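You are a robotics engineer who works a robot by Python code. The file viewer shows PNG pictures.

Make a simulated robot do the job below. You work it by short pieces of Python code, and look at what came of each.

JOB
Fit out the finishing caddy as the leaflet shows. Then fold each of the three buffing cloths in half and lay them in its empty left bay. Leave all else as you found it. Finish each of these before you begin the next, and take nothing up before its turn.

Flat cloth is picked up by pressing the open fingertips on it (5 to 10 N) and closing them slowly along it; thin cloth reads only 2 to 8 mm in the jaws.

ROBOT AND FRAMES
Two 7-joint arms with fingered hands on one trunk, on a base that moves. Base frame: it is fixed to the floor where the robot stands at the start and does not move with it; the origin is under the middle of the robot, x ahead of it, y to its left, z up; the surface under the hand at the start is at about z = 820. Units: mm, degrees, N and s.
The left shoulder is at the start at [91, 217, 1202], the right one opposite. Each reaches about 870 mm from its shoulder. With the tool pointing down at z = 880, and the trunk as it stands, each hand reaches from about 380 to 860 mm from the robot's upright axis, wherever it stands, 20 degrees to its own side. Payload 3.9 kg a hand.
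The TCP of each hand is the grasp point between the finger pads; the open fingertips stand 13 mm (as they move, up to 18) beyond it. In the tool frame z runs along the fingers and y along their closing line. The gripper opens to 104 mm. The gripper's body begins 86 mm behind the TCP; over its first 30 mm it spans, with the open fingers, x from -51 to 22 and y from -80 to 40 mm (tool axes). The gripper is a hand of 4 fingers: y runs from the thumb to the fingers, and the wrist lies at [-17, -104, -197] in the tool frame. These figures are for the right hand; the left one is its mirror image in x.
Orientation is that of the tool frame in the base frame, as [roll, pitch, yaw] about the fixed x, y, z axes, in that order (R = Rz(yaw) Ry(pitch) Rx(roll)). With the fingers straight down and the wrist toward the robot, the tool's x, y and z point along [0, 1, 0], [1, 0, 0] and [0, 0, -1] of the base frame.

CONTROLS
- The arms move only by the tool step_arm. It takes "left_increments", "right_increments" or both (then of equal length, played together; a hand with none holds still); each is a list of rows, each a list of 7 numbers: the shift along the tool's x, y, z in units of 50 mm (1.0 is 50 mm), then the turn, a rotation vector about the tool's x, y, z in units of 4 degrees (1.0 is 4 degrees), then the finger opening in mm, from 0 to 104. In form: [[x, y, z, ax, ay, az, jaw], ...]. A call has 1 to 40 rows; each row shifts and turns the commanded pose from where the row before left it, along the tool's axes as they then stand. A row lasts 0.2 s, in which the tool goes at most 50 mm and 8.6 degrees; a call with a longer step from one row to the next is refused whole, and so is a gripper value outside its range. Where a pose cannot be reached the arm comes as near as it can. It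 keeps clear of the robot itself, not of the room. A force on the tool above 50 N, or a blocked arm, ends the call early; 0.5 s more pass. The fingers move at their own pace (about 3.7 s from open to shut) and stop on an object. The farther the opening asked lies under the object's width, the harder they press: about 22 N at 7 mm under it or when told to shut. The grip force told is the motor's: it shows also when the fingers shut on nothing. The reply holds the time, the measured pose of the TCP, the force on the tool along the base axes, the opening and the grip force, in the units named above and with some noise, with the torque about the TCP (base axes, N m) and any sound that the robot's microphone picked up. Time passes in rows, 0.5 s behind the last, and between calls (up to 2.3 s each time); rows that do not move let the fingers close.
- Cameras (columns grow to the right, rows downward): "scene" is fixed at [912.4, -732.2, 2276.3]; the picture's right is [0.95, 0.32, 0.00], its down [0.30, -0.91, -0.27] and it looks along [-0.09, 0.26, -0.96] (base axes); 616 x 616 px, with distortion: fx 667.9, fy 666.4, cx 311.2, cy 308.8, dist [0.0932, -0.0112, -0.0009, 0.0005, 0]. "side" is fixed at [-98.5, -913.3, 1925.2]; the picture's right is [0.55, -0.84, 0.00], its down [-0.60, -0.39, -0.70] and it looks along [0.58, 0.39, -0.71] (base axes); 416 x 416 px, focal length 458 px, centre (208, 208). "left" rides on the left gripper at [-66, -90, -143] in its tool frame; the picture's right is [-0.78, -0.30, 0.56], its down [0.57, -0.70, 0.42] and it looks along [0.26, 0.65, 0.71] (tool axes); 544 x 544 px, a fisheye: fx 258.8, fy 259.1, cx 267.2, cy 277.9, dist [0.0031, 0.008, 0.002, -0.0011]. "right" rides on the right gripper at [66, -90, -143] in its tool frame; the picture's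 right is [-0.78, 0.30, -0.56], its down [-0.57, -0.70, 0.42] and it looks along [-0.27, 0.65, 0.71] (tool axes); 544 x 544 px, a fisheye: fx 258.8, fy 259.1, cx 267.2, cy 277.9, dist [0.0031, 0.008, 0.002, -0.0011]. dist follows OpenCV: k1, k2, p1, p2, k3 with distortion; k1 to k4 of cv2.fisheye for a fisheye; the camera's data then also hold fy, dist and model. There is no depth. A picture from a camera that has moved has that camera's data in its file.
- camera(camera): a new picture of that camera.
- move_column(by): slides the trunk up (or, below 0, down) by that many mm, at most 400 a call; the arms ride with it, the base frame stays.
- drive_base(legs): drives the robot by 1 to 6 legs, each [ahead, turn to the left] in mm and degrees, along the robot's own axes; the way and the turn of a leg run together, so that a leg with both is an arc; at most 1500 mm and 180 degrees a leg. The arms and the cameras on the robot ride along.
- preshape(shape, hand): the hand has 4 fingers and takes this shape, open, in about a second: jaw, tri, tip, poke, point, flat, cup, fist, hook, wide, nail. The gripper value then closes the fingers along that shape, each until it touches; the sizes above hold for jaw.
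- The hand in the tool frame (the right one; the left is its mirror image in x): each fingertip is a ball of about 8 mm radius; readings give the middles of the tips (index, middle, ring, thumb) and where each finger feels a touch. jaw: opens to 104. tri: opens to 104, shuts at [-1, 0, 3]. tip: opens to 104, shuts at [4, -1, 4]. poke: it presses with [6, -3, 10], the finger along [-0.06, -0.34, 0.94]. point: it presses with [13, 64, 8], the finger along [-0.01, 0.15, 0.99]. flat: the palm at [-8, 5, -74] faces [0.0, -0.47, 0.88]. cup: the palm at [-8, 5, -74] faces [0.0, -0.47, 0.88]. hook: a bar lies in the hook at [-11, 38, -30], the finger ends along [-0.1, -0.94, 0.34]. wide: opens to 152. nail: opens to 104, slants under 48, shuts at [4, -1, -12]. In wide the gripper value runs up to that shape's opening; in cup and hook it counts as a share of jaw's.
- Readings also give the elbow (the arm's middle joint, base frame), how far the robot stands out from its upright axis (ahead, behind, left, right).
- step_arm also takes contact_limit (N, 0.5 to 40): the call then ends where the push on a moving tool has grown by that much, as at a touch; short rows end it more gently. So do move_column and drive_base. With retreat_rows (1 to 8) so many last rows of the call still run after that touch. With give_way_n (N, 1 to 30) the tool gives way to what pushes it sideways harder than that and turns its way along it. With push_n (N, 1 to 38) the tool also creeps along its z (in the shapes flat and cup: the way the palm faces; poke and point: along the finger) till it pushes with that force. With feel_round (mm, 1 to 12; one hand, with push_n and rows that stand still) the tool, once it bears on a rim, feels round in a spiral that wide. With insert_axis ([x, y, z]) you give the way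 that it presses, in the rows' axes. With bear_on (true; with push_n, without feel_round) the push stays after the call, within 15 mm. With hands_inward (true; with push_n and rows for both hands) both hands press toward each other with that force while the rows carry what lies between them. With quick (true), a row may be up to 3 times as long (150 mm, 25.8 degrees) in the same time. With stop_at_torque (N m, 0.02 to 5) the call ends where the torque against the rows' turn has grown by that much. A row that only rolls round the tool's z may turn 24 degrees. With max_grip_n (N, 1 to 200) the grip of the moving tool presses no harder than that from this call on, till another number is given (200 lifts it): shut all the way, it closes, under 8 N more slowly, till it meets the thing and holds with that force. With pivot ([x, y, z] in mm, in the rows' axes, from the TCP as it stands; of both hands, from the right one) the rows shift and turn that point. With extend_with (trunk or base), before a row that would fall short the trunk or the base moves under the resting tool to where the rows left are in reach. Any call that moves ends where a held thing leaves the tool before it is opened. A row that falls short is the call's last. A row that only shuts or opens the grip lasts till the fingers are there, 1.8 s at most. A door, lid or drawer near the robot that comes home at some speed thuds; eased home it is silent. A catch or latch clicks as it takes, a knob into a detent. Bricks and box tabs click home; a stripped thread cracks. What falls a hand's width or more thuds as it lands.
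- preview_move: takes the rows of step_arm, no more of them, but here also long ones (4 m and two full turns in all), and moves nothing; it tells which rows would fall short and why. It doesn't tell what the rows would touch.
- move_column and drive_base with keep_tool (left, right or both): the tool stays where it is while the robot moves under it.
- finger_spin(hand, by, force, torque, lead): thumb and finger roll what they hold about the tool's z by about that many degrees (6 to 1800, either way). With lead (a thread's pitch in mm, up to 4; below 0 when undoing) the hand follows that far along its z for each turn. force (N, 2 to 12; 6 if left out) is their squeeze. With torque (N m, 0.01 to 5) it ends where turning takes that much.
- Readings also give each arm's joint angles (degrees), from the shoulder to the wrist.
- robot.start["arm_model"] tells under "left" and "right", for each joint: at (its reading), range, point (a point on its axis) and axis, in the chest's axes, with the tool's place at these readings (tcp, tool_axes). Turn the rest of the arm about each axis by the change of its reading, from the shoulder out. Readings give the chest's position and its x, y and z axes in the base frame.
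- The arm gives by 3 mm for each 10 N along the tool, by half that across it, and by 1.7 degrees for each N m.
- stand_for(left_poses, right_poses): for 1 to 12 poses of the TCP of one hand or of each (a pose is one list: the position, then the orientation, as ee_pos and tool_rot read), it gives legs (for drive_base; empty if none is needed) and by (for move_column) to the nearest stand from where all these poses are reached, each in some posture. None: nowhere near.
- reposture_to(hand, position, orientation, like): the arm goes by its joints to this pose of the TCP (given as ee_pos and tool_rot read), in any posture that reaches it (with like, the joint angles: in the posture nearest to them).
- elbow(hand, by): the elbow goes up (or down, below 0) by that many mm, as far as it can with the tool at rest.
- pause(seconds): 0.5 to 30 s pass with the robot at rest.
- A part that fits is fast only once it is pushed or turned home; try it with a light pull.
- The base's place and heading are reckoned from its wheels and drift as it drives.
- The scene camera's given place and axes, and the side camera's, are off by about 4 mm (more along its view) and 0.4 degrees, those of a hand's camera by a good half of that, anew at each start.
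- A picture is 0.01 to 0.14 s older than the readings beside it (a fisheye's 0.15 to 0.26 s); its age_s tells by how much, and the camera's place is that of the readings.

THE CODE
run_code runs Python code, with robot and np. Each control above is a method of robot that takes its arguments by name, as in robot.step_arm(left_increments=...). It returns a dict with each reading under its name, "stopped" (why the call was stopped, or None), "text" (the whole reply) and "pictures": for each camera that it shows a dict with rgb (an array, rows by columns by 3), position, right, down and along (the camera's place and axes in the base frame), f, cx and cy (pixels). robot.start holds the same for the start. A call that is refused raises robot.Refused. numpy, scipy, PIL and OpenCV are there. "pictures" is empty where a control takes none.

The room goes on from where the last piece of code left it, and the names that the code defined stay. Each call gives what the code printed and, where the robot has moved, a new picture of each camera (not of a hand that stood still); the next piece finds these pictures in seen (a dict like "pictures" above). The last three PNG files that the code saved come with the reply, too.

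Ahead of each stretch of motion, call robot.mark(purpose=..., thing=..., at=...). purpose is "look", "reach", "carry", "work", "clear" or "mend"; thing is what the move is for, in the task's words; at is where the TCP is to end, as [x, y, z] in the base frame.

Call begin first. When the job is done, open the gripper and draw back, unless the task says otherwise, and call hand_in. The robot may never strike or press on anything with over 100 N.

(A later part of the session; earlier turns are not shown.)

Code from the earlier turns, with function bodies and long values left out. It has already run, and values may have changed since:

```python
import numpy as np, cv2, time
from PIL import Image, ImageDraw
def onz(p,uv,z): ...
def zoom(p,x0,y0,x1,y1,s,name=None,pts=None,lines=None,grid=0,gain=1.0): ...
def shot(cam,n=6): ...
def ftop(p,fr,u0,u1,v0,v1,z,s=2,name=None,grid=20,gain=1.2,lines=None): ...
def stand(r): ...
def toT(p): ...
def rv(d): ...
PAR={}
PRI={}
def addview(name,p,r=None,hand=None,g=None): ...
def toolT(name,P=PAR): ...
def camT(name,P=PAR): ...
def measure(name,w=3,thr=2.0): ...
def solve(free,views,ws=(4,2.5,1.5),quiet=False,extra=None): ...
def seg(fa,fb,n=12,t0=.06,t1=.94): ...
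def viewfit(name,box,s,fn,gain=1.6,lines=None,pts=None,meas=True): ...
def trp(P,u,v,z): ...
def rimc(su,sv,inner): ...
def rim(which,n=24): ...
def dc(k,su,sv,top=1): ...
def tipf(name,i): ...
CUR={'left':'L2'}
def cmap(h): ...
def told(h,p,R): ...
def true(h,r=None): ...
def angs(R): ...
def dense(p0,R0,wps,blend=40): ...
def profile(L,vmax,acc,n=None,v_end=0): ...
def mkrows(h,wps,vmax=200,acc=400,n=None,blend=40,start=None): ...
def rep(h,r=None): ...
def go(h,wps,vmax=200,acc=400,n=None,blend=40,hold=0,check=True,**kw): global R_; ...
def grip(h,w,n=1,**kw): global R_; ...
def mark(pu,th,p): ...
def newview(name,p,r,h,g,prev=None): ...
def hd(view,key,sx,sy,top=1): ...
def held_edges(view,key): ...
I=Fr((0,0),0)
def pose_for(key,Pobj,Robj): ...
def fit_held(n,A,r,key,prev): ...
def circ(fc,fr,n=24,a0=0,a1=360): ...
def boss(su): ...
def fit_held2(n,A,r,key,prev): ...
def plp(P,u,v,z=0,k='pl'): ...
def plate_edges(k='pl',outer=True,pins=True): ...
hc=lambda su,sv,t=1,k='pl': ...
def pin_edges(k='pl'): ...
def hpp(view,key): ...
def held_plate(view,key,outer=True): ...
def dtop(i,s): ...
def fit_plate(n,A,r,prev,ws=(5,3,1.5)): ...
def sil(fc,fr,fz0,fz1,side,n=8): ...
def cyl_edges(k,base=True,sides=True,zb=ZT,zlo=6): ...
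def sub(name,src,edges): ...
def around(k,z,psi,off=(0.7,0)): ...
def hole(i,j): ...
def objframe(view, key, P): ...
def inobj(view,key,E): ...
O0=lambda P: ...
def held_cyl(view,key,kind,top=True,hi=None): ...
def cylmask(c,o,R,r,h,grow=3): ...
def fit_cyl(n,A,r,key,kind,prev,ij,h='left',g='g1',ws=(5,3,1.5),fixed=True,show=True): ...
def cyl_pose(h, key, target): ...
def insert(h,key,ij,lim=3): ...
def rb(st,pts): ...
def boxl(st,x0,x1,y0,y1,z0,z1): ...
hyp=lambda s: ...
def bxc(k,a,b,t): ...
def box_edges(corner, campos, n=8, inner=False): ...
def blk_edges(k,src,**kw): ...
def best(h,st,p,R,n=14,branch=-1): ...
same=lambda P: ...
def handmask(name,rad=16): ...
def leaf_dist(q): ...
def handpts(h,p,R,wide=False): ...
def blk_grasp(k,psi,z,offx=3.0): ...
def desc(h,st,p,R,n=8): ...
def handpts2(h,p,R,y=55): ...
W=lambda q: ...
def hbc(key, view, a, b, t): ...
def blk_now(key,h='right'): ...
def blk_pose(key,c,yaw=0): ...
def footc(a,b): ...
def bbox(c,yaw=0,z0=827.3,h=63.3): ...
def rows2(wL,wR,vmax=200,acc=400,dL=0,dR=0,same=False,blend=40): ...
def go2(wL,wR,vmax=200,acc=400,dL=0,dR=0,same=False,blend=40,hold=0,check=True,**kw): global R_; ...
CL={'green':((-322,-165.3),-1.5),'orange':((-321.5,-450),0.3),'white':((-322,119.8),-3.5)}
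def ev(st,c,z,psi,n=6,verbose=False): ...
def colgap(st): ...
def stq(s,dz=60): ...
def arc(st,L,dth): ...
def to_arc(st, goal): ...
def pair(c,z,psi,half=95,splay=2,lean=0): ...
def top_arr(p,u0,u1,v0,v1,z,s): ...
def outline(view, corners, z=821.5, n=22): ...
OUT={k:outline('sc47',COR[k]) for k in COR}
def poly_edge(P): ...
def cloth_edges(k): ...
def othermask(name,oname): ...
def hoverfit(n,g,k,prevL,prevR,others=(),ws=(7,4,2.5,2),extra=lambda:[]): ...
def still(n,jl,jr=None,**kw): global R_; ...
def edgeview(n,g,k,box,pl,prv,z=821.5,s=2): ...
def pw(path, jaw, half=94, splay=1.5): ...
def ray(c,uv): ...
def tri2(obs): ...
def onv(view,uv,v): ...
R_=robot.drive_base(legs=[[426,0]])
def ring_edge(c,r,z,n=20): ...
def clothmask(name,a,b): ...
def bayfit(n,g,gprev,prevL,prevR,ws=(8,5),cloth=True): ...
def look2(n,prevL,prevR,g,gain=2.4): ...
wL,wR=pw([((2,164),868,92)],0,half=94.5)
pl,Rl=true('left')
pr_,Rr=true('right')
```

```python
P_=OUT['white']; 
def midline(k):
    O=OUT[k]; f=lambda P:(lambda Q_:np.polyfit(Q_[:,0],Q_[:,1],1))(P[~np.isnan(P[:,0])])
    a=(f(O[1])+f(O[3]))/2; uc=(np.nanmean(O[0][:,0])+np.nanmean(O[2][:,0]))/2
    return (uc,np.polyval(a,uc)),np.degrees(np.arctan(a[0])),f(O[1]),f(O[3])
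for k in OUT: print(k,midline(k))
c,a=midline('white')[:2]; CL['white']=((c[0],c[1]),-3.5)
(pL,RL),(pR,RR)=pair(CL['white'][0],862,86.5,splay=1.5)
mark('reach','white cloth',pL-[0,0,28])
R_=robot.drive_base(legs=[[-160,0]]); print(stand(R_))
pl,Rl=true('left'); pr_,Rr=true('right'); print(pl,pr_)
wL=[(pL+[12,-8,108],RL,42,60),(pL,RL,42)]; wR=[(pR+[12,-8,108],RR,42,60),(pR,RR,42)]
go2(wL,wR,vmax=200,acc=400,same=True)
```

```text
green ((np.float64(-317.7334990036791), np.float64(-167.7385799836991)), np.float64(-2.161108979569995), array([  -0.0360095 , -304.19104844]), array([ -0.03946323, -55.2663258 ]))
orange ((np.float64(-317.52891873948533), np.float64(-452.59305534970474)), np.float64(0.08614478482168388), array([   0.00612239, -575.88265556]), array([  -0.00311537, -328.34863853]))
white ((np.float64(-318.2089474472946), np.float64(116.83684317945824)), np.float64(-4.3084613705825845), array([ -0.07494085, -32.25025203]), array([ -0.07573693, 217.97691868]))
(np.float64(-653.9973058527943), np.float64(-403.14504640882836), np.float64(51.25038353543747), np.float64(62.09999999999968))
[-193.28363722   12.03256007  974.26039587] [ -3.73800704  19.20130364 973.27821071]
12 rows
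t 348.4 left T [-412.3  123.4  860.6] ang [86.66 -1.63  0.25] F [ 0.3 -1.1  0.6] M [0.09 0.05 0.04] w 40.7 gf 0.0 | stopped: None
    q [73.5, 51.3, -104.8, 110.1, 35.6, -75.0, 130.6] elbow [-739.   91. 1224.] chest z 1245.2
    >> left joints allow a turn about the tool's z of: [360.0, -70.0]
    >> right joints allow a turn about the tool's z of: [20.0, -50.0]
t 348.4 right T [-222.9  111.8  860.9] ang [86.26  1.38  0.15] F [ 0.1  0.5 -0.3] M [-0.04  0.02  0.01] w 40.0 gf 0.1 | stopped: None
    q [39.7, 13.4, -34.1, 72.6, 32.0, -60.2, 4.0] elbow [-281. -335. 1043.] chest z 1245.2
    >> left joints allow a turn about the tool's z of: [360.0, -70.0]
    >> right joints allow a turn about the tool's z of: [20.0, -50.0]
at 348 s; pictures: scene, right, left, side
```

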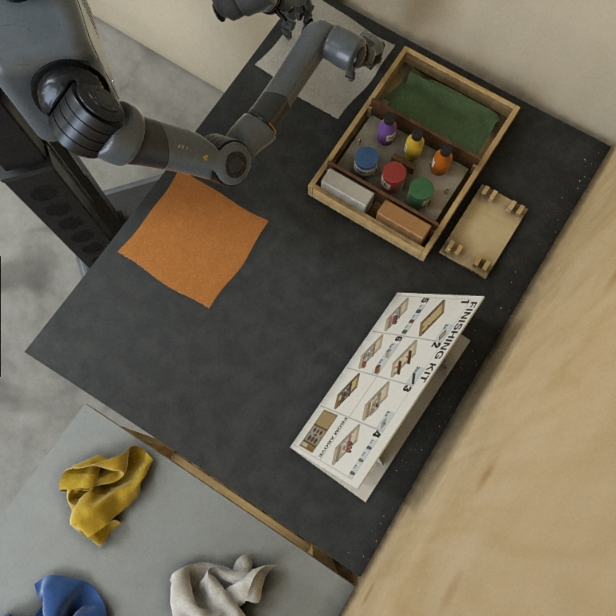

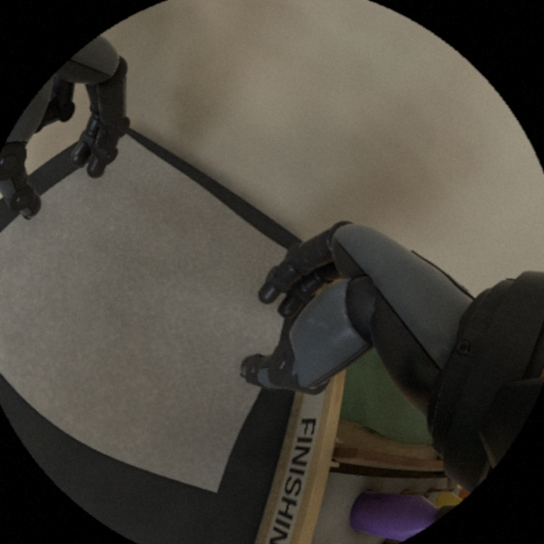

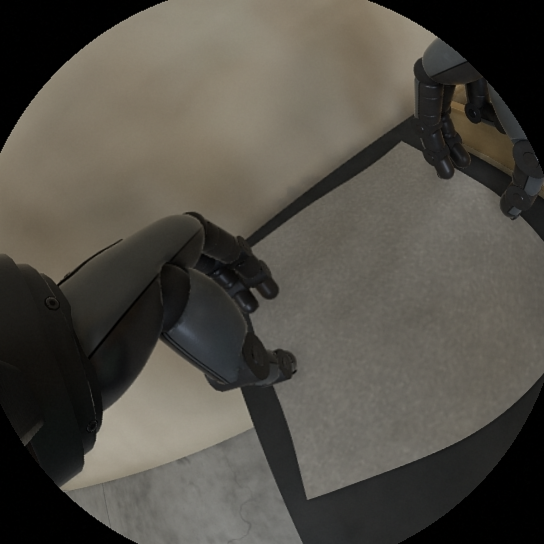

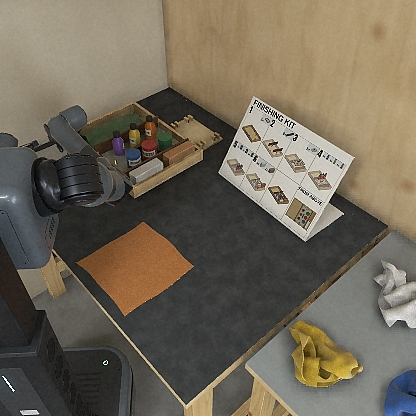

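```python
PAR['g5']=PAR['g4'].copy(); PRI['g5']=(PAR['g4'].copy(),np.array([4,4,.3]))
hoverfit(58,'g5','white','L54','R54')
```

```text
g5 [-3.9  -1.37 -0.06] +- [2.1 1.8 0.2]
EL58 [ 2.45  1.57  3.2   0.01 -0.07  0.25] +- [1.7 1.6 0.5 0.2 0.2 0.2]
ER58 [-1.85 -1.55 -2.27 -0.03  0.05 -0.19] +- [1.7 1.7 0.6 0.3 0.2 0.2]
rms 0.4
left [-410.1  122.8  862.5] [86.44 -2.07 -0.22]
right [-221.7  108.9  864. ] [86.2   1.05  0.03]
at 348 s; pictures: a.png
```

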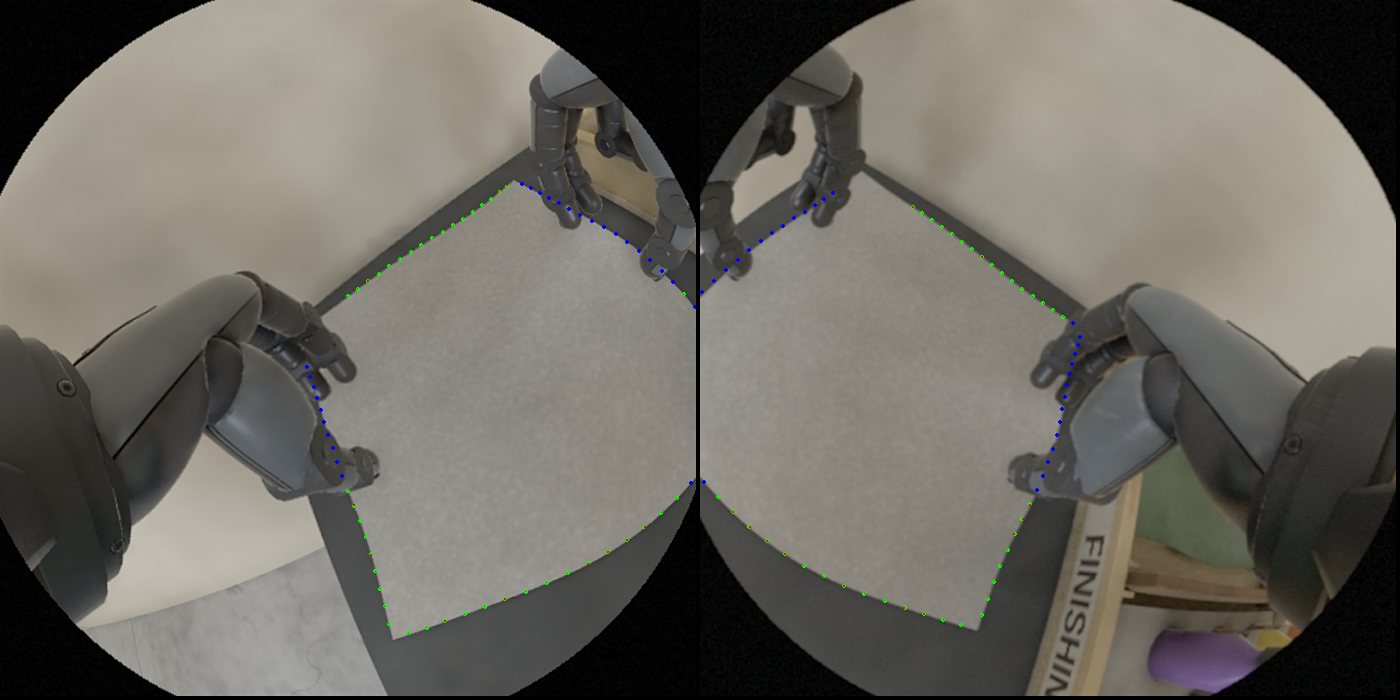

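```python
CL['white']=((-318.2,118.0),-4.0)
def pinch(k,psi,z=837.5,j=42,off=1.2):
    c,a=CL[k]; cc=np.array(c)+rv([0,0,psi+a])[:2,0]*off
    (qL,RL),(qR,RR)=pair(cc,z,psi+a,splay=1.5)
    go2([(qL,RL,j)],[(qR,RR,j)],vmax=50,acc=200,same=True)
    mark('work',k+' cloth',qL-[0,0,4])
    still(0,[j]*6+list(range(j-4,3,-4))+[0,0,0],push_n=7)
pinch('white',90)
edgeview(59,'g5','white',(-470,-170,-40,270),'L58','R58')
```

```text
4 rows
t 349.7 left T [-413.   125.4  837.8] ang [85.94 -1.27 -0.32] F [-0.3 -1.   0.3] M [ 0.09 -0.02  0.  ] w 40.7 gf 0.1 | stopped: None
    q [71.2, 49.4, -105.7, 106.6, 33.7, -73.5, 130.4] elbow [-735.   88. 1210.] chest z 1245.2
    >> left joints allow a turn about the tool's z of: [360.0, -70.0]
    >> right joints allow a turn about the tool's z of: [20.0, -40.0]
t 349.7 right T [-223.8  112.5  838.1] ang [86.3   1.35 -0.27] F [ 0.5  0.5 -0.2] M [-0.05  0.07  0.04] w 40.0 gf 0.0 | stopped: None
    q [39.5, 11.9, -34.9, 68.1, 31.9, -56.0, 2.9] elbow [-288. -331. 1041.] chest z 1245.2
    >> left joints allow a turn about the tool's z of: [360.0, -70.0]
    >> right joints allow a turn about the tool's z of: [20.0, -40.0]
t 352.1 left T [-413.   126.7  831.9] ang [85.84 -1.37 -0.62] F [ 0.5 -0.7  0.6] M [0.03 0.09 0.05] w 21.1 gf 14.6 | stopped: stopped in row 9 (right hand): the held thing left the tool; the commanded pose is now the measured one
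    q [70.4, 48.9, -105.7, 105.6, 32.7, -73.2, 130.6] elbow [-734.   88. 1205.] chest z 1245.0
    >> left_mean force: [-0.68, -0.08, 5.19]
    >> right_mean force: [1.62, 0.6, 4.95]
    >> left joints allow a turn about the tool's z of: [360.0, -70.0]
    >> right joints allow a turn about the tool's z of: [20.0, -40.0]
    >> stopped in row 9 (right hand): the held thing left the tool; the commanded pose is now the measured one
t 352.1 right T [-223.7  115.4  835.8] ang [86.2   1.75 -0.87] F [-0.1  0.2  2.2] M [-0.    0.04 -0.01] w 29.2 gf 0.1 | stopped: stopped in row 9 (right hand): the held thing left the tool; the commanded pose is now the measured one
    q [39.7, 11.6, -34.8, 67.1, 32.2, -54.9, 2.6] elbow [-289. -329. 1041.] chest z 1245.0
    >> left_mean force: [-0.68, -0.08, 5.19]
    >> right_mean force: [1.62, 0.6, 4.95]
    >> left joints allow a turn about the tool's z of: [360.0, -70.0]
    >> right joints allow a turn about the tool's z of: [20.0, -40.0]
    >> stopped in row 9 (right hand): the held thing left the tool; the commanded pose is now the measured one
[[-7.9, 13.0, 2.0], [11.5, 13.5, 0.5], [29.5, -7.2, -61.8], [-1.8, -3.9, -2.0]] [[8.1, 22.8, 4.1], [-10.7, 22.7, 3.0], [-29.7, -6.5, -53.9], [0.1, -22.1, 1.3]]
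left tips [[-404.1, 139.1, 830.2], [-423.5, 141.0, 831.3], [-411.5, 122.6, 833.9]]
right tips [[-230.4, 138.8, 832.3], [-211.6, 137.4, 832.8], [-225.3, 93.4, 834.2]]
at 352 s; pictures: scene, right, left, side, a.png
```

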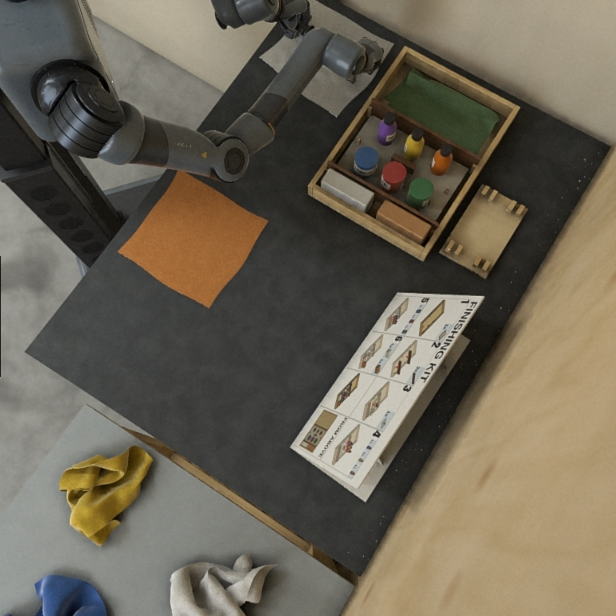

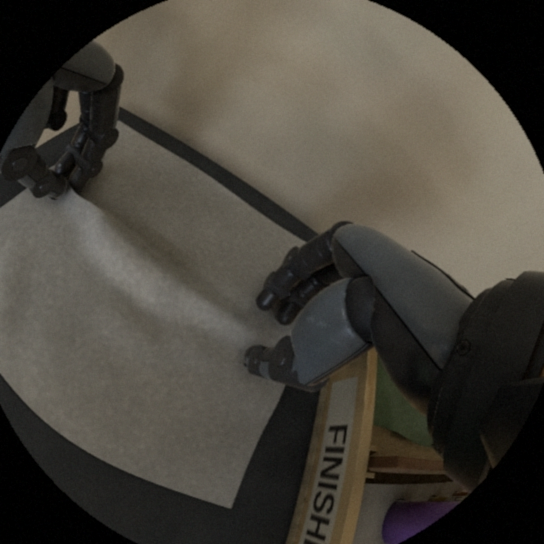

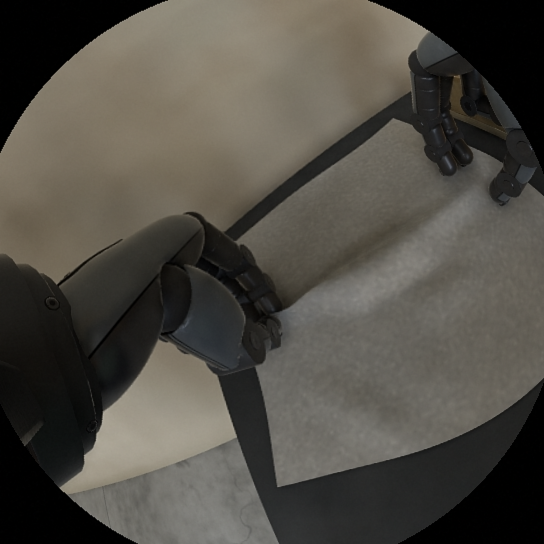

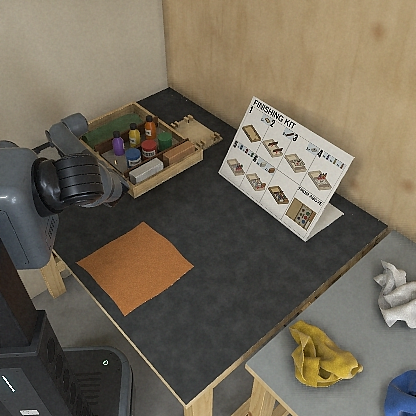

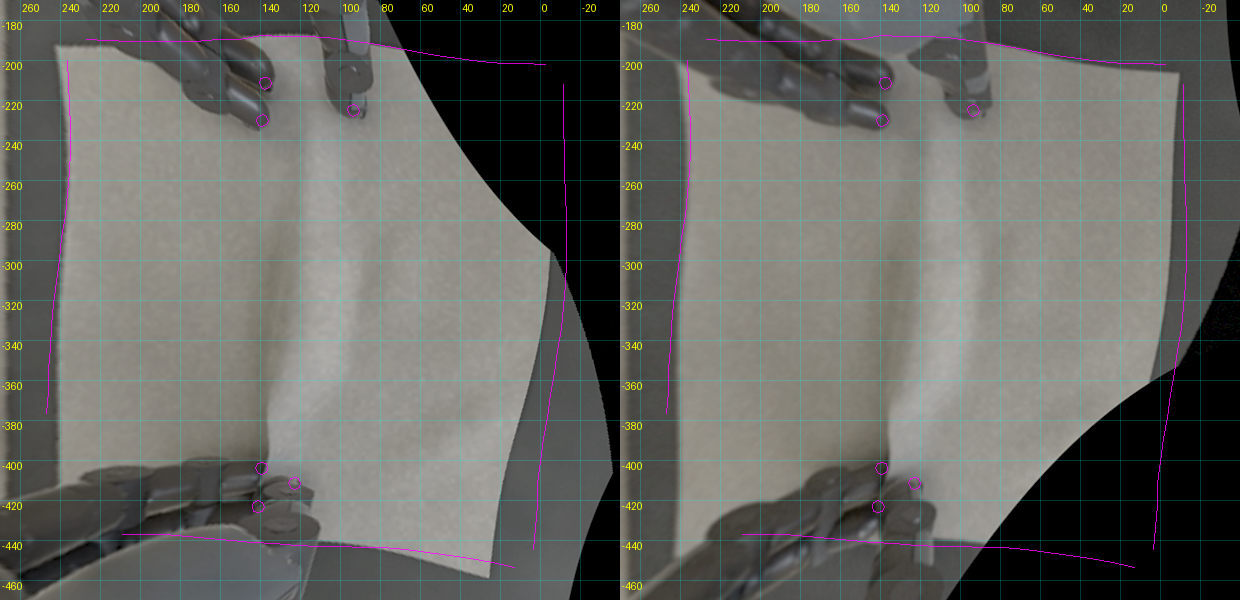

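```python
jr=[30]*4+[26,22,18,14,10,6,0,0,0]
still(0,[0]*len(jr),jr,push_n=7)
edgeview(60,'g5','white',(-470,-170,-40,270),'L58','R58')
```

```text
t 357.7 left T [-412.9  127.5  832.7] ang [85.94 -1.57 -0.92] F [-0.7 -0.4  6.8] M [ 0.1  -0.05  0.01] w 5.5 gf 21.8 | stopped: None
    q [70.2, 48.8, -105.6, 105.3, 32.4, -73.2, 130.6] elbow [-735.   88. 1204.] chest z 1245.5
    >> left_mean force: [-0.95, -0.01, 6.93]
    >> right_mean force: [0.7, 0.63, 6.52]
    >> left joints allow a turn about the tool's z of: [360.0, -70.0]
    >> right joints allow a turn about the tool's z of: [20.0, -40.0]
t 357.7 right T [-224.7  115.7  834.3] ang [86.2   1.65 -1.17] F [0.6 1.2 7.1] M [0.08 0.05 0.  ] w 7.0 gf 21.9 | stopped: None
    q [39.7, 11.4, -34.9, 66.5, 32.2, -54.2, 2.4] elbow [-290. -329. 1041.] chest z 1245.5
    >> left_mean force: [-0.95, -0.01, 6.93]
    >> right_mean force: [0.7, 0.63, 6.52]
    >> left joints allow a turn about the tool's z of: [360.0, -70.0]
    >> right joints allow a turn about the tool's z of: [20.0, -40.0]
[[-7.9, 10.6, 3.1], [11.7, 8.1, 2.5], [29.8, -4.9, -63.1], [-0.2, -4.9, 1.7]] [[8.5, 9.6, 2.9], [-10.0, 7.1, 1.6], [-30.4, -4.4, -63.5], [1.1, -3.9, -0.4]]
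left tips [[-404.2, 137.6, 830.0], [-423.9, 136.5, 830.0], [-413.0, 122.6, 830.9]]
right tips [[-232.6, 125.9, 831.9], [-214.3, 122.1, 832.6], [-226.0, 111.8, 834.7]]
at 358 s; pictures: scene, right, left, side, a.png
```

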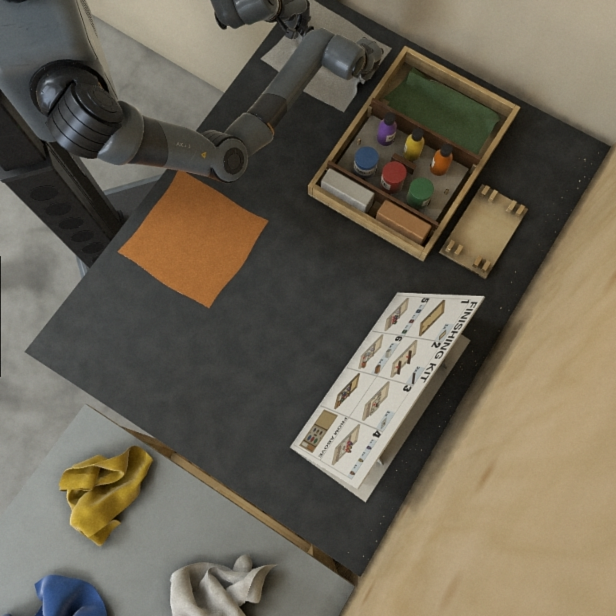

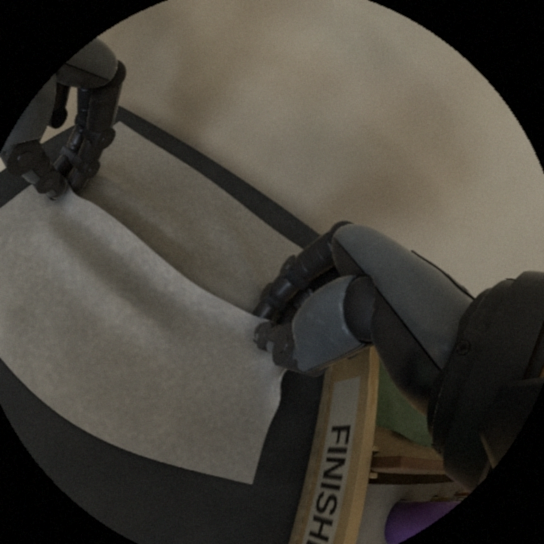

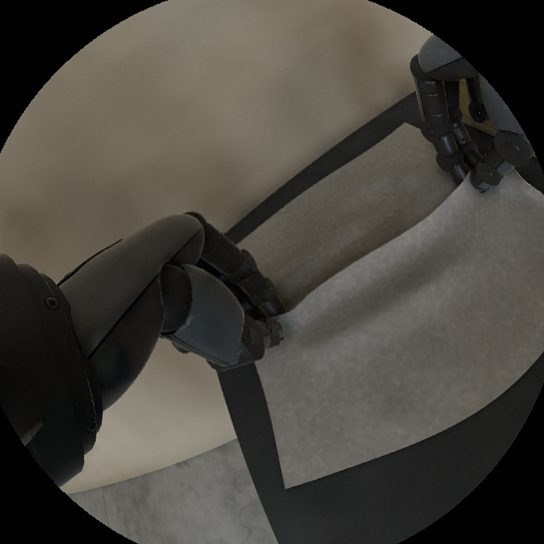

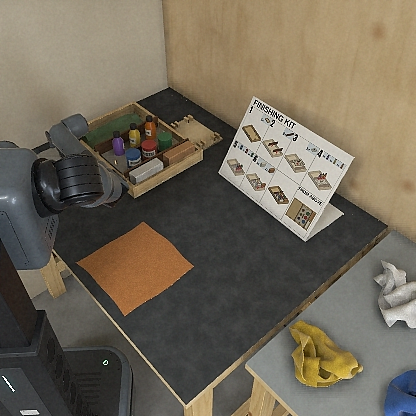

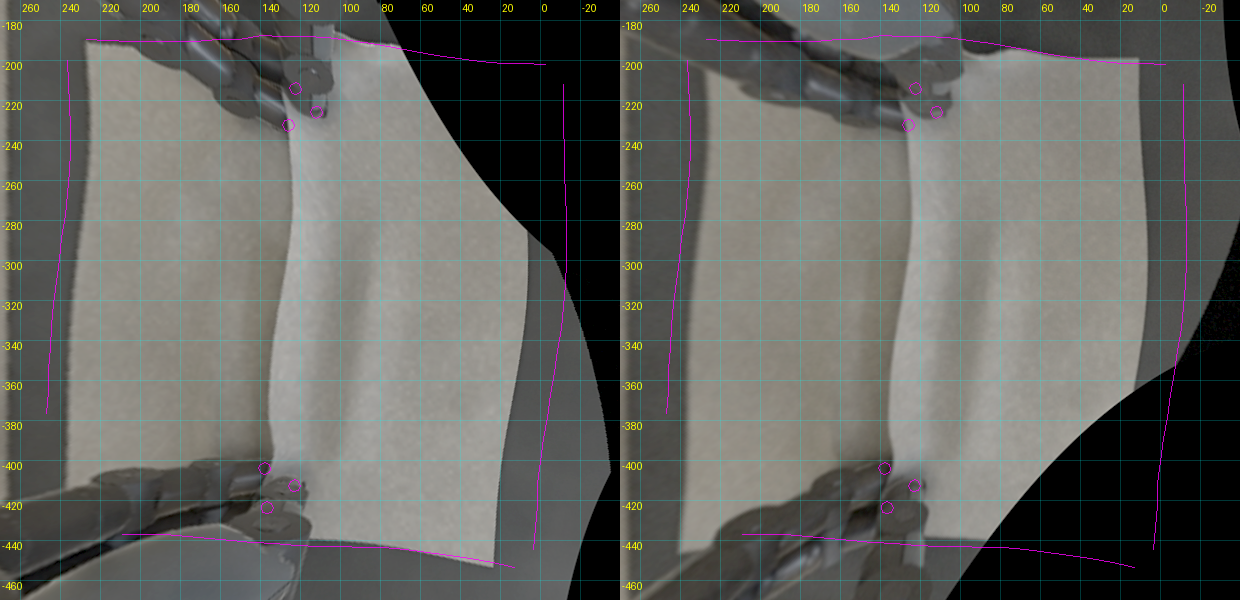

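```python
CUR['left']='L60'; CUR['right']='R60'
sp=np.linalg.norm(true('left')[0]-true('right')[0]); print(sp)
wL,wR=pw([((-316,118),1000,86.5,0,30),((-290,95),1075,87.5,0,45),((-100,-60),1082,90)],0,half=sp/2)
go2(wL,wR,vmax=130,acc=200,same=True)
```

```text
188.58083548549013
23 rows
t 362.7 left T [-191.9  -59.3 1077.7] ang [89.84 -0.97  0.39] F [ 2.3 -0.5  0.3] M [0.04 0.01 0.01] w 5.2 gf 21.4 | stopped: None
    q [100.1, 11.3, -84.1, 81.2, 70.1, -100.6, 126.8] elbow [-535.  -24. 1302.] chest z 1245.8
    >> left joints allow a turn about the tool's z of: [180.0, -30.0]
    >> right joints allow a turn about the tool's z of: [10.0, -50.0]
t 362.7 right T [  -3.4  -59.1 1077.2] ang [90.1   1.75  0.33] F [-1.8  0.2 -0.2] M [-0.05  0.1   0.03] w 4.1 gf 21.5 | stopped: None
    q [45.5, 39.9, -6.0, 81.3, 61.2, -89.0, -19.8] elbow [-176. -405. 1125.] chest z 1245.8
    >> left joints allow a turn about the tool's z of: [180.0, -30.0]
    >> right joints allow a turn about the tool's z of: [10.0, -50.0]
at 363 s; pictures: scene, right, left, side
```

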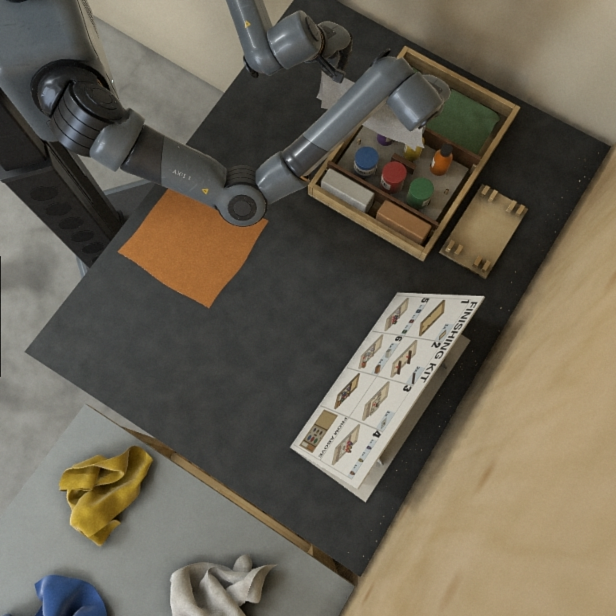

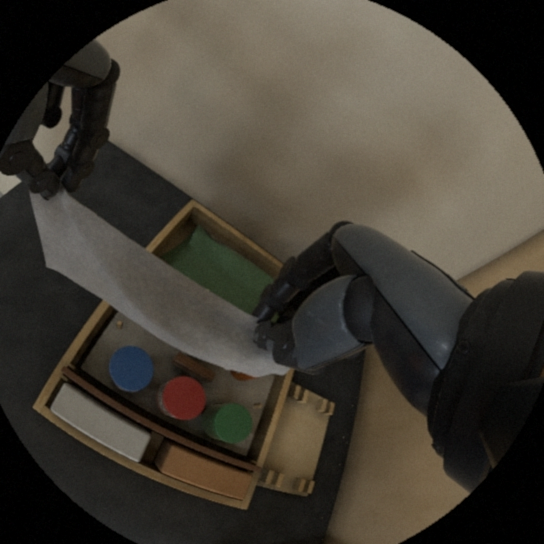

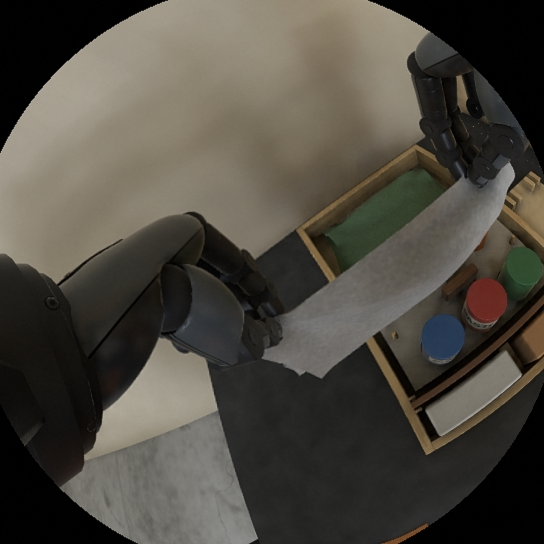

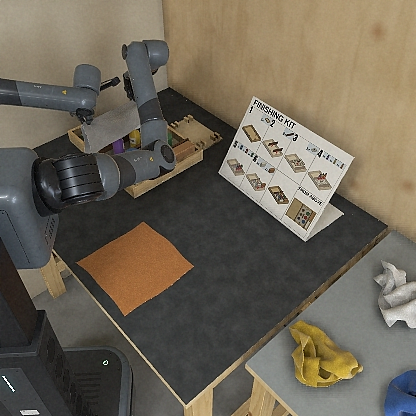

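```python
mark('carry','white cloth',(-92,150,872))
R_=robot.drive_base(legs=[[166,0]]); rep('left'); rep('right'); print(stand(R_))
bayfit(61,'g6','g4','L53','R53')
sc=shot('scene',6); sd=shot('side',8); addview('sc61',sc,g='scene'); addview('sd61',sd,g='side')
im=Image.new('RGB',(1500,720)); im.paste(zoom(camT('L61'),244,140,544,420,2.5,None,gain=1.6,grid=20),(0,0)); im.paste(zoom(camT('R61'),0,140,300,420,2.5,None,gain=1.8,grid=20),(750,0)); im.save('b.png')
im=Image.new('RGB',(1400,640)); im.paste(zoom(camT('sc61'),380,40,520,160,5.3,None,gain=1.6,grid=10),(0,0)); im.paste(zoom(camT('sd61'),80,60,160,140,8,None,gain=1.4,grid=10),(750,0)); im.save('c.png')
```

```text
t 365.4 left T [ -87.2   82.8 1076.3] ang [90.24 -0.97  0.49] F [ 2.6 -0.4  0.5] M [0.02 0.03 0.01] w 5.2 gf 21.9 | stopped: None
    q [100.0, 11.5, -84.2, 81.5, 70.0, -100.5, 126.9] elbow [-433.  115. 1302.] chest z 1245.9
t 365.4 right T [ 101.2   84.7 1075.9] ang [90.5   1.85  0.43] F [-2.1 -0.  -0.3] M [0.01 0.08 0.02] w 4.1 gf 22.2 | stopped: None
    q [45.5, 39.9, -6.1, 81.3, 61.2, -89.0, -19.7] elbow [ -69. -264. 1125.] chest z 1245.9
(np.float64(-545.1957603802987), np.float64(-264.11586349100907), np.float64(51.550383535437476), np.float64(62.899999999999864))
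g6 [-3.84 -2.37 -0.26] +- [2.1 2.8 0.2]
EL61 [ 2.15  1.46  1.49 -0.13  0.38  0.27] +- [1.8 1.8 0.7 0.2 0.2 0.2]
ER61 [-0.06  1.33 -4.11  0.03  0.52 -0.19] +- [1.8 1.9 0.8 0.3 0.2 0.2]
rms 0.61
left [ -86.4   80.2 1074.6] [90.07 -0.52  0.63]
right [ 104.1   84.5 1074.1] [90.31  2.32  0.36]
at 368 s; pictures: scene, right, left, side, a.png, b.png, c.png
```

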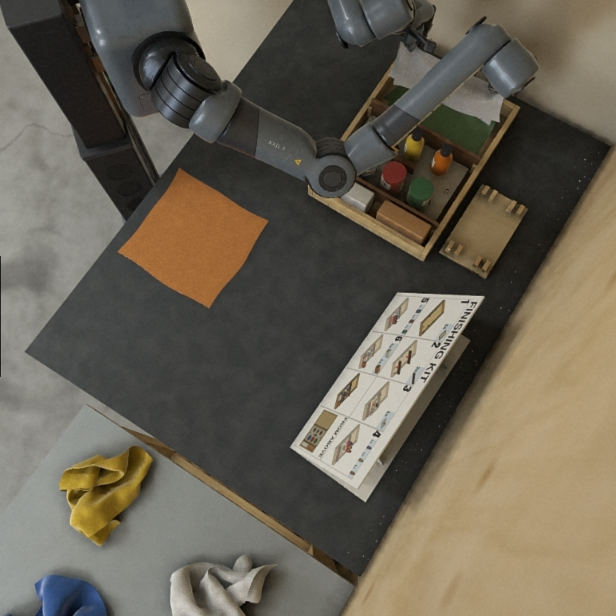

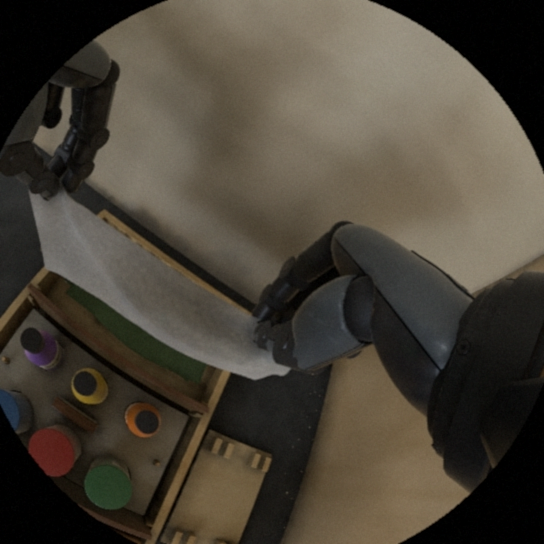

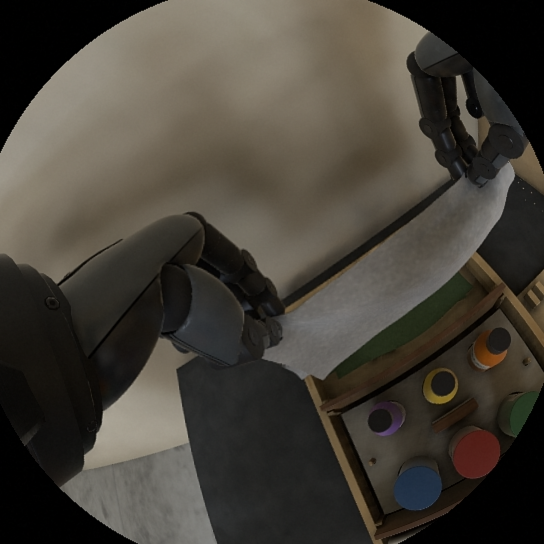

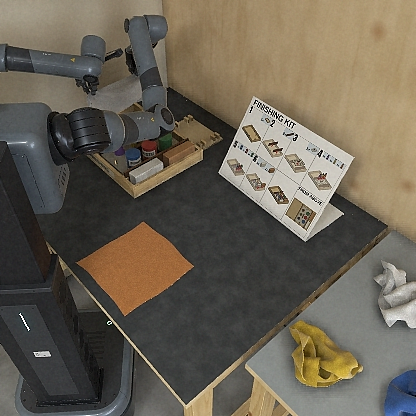

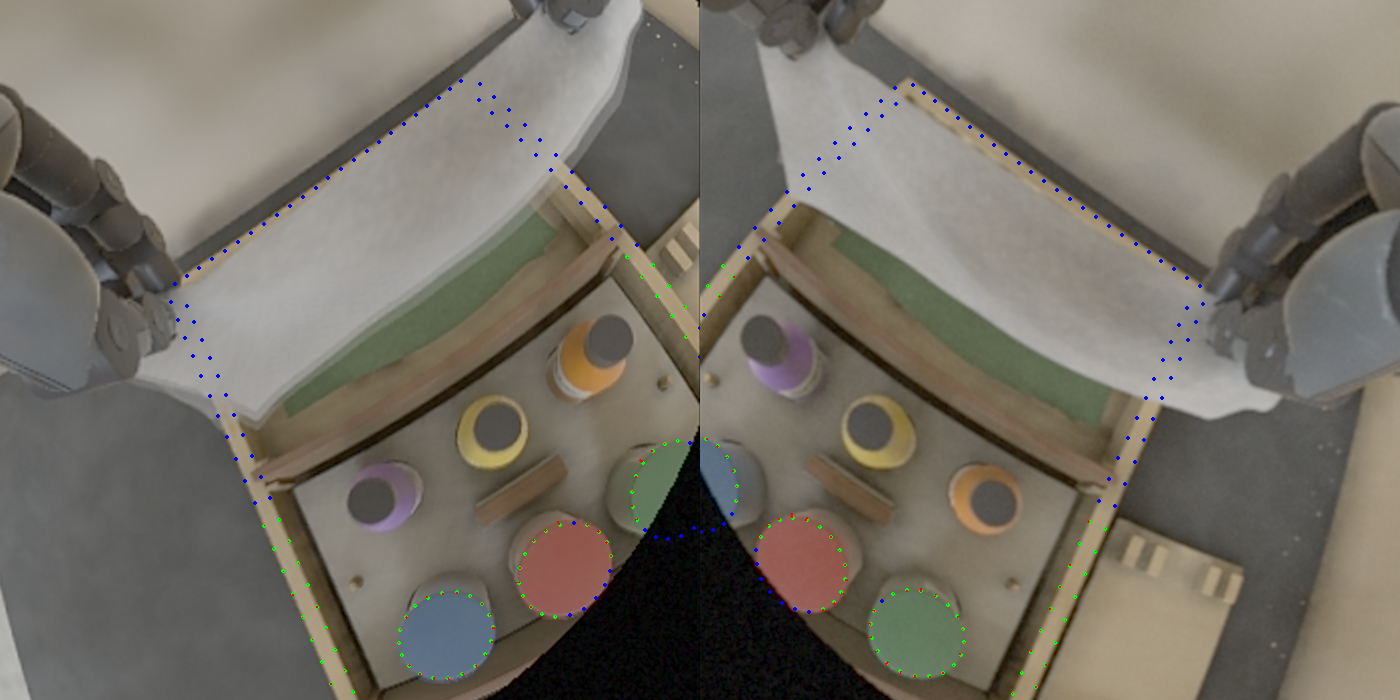

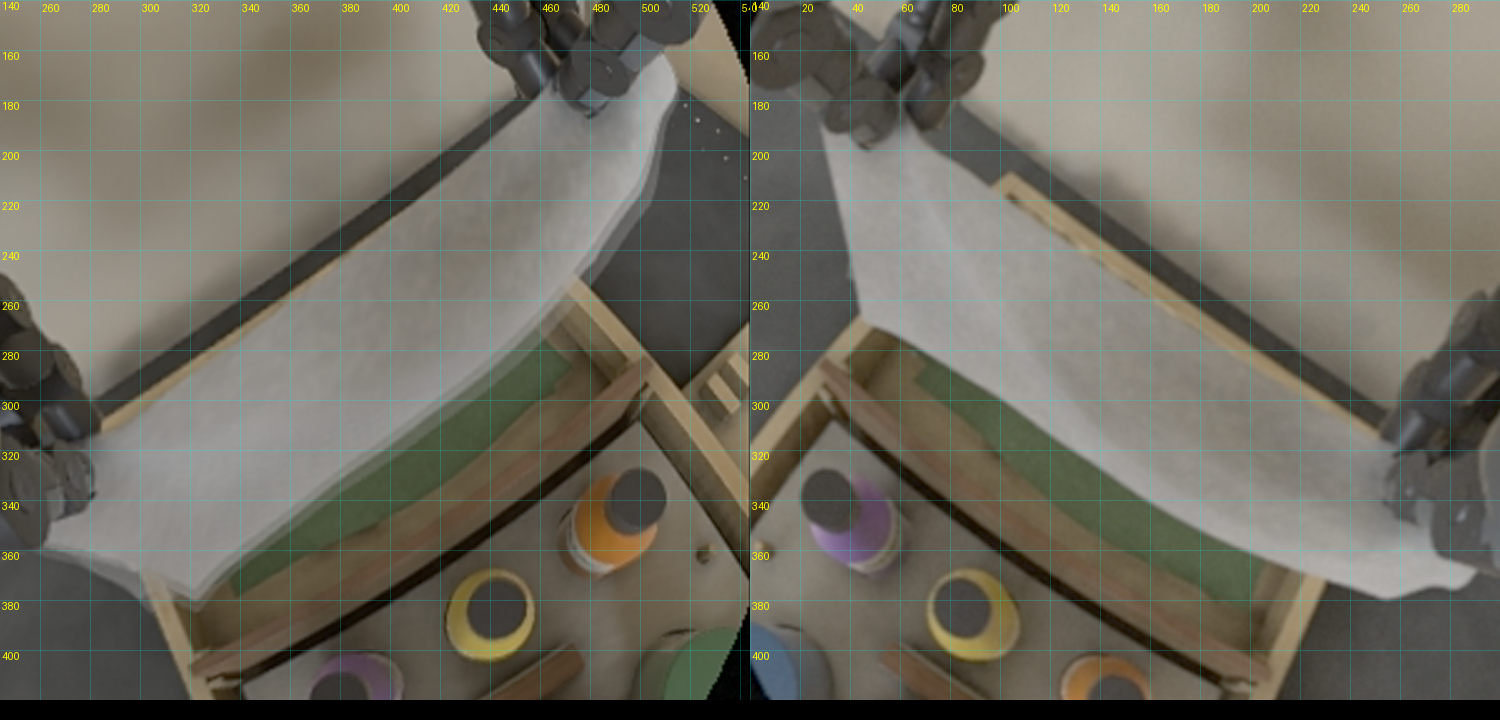

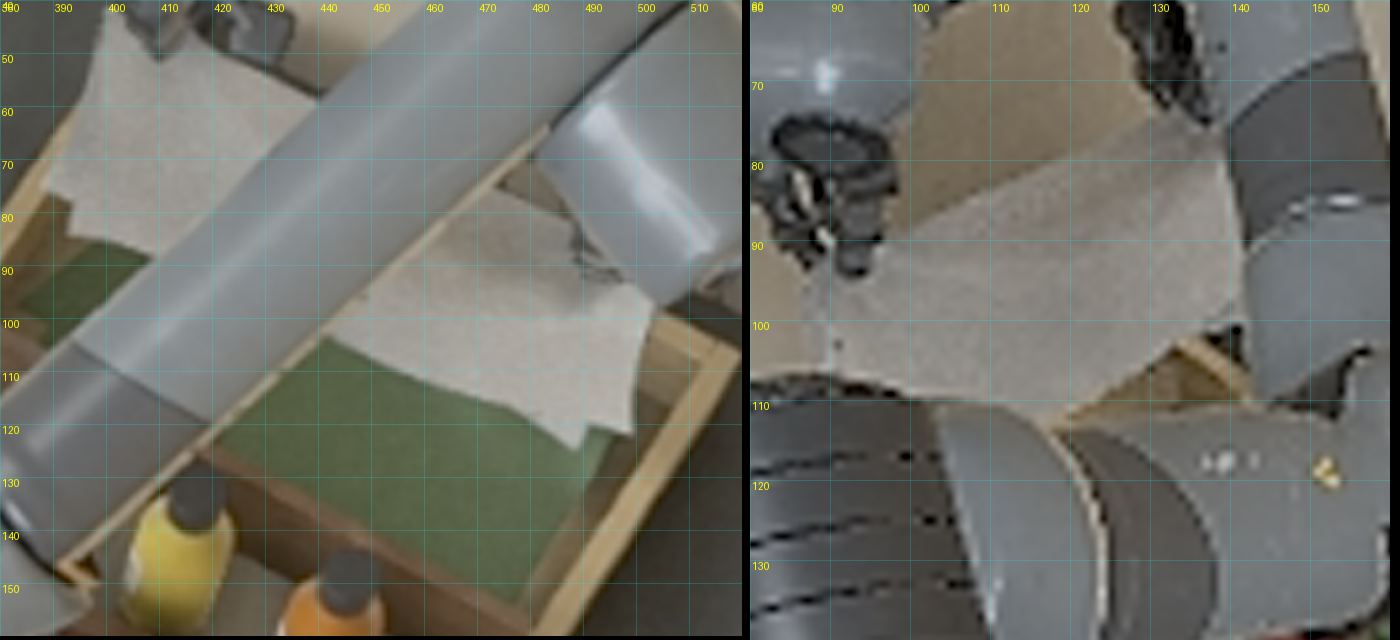

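```python
print('near top',tri2([('L61',(322,377)),('R61',(45,266)),('sc61',(393,84))]))
print('near under',tri2([('L61',(302,374)),('sc61',(388,76))]))
print('far top',tri2([('R61',(255,379)),('sc61',(489,125))]),tri2([('L61',(502,214)),('sc61',(489,125))]))
print('far under',[onz(camT('sc61'),(499,122),z).round(0) for z in (955,965,975)])
print('mid',[onz(camT('sc61'),uv,z).round(0) for uv in((410,88),(443,104),(465,114)) for z in (965,)],[onv('sd61',uv,75) for uv in((120,112),(130,105),(139,100))])
```

```text
near top (array([-106.1,   59.8,  951.9]), [2.2, 2.1, 1.7])
near under (array([-131. ,   81.9,  932.5]), [0.7, 0.7])
far top (array([ 132.3,   61.5, 1000.7]), [10.7, 10.7]) (array([ 130.6,   59.9, 1004.3]), [10.6, 10.6])
far under [array([140.,  98., 955.]), array([140.,  91., 965.]), array([141.,  84., 975.])]
mid [array([-65.,  61., 965.]), array([ 16.,  65., 965.]), array([ 68.,  69., 965.])] [array([  5.,  75., 950.]), array([ 52.,  75., 961.]), array([ 94.,  75., 964.])]
at 368 s; pictures: none, as the robot has not moved
```

```python
wL,wR=pw([((3,73),1000,88,0,25),((3,63),947,87.5,0,10),((3,152),872,90)],0,half=93.8)
go2(wL,wR,vmax=70,acc=150,same=True)
look2(62,'L54','R54','g6',gain=1.8)
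```

```text
21 rows
t 372.6 left T [-92.2 151.2 873. ] ang [90.07 -1.72 -0.27] F [ 0.3 -0.8  0.4] M [0.08 0.05 0.03] w 5.2 gf 21.6 | stopped: None
    q [82.8, 5.5, -101.4, 65.9, 56.7, -79.9, 128.2] elbow [-436.  111. 1199.] chest z 1246.1
    >> left joints allow a turn about the tool's z of: [140.0, -20.0]
    >> right joints allow a turn about the tool's z of: [10.0, -20.0]
t 372.6 right T [ 95.5 150.6 873.4] ang [89.81  1.12  0.07] F [ 0.   0.6 -0.6] M [-0.03  0.03  0.01] w 4.1 gf 22.2 | stopped: None
    q [45.0, 26.3, -16.4, 55.3, 54.4, -63.2, -32.1] elbow [-112. -216. 1089.] chest z 1246.1
    >> left joints allow a turn about the tool's z of: [140.0, -20.0]
    >> right joints allow a turn about the tool's z of: [10.0, -20.0]
at 373 s; pictures: scene, right, left, side, b.png, c.png, a.png
```

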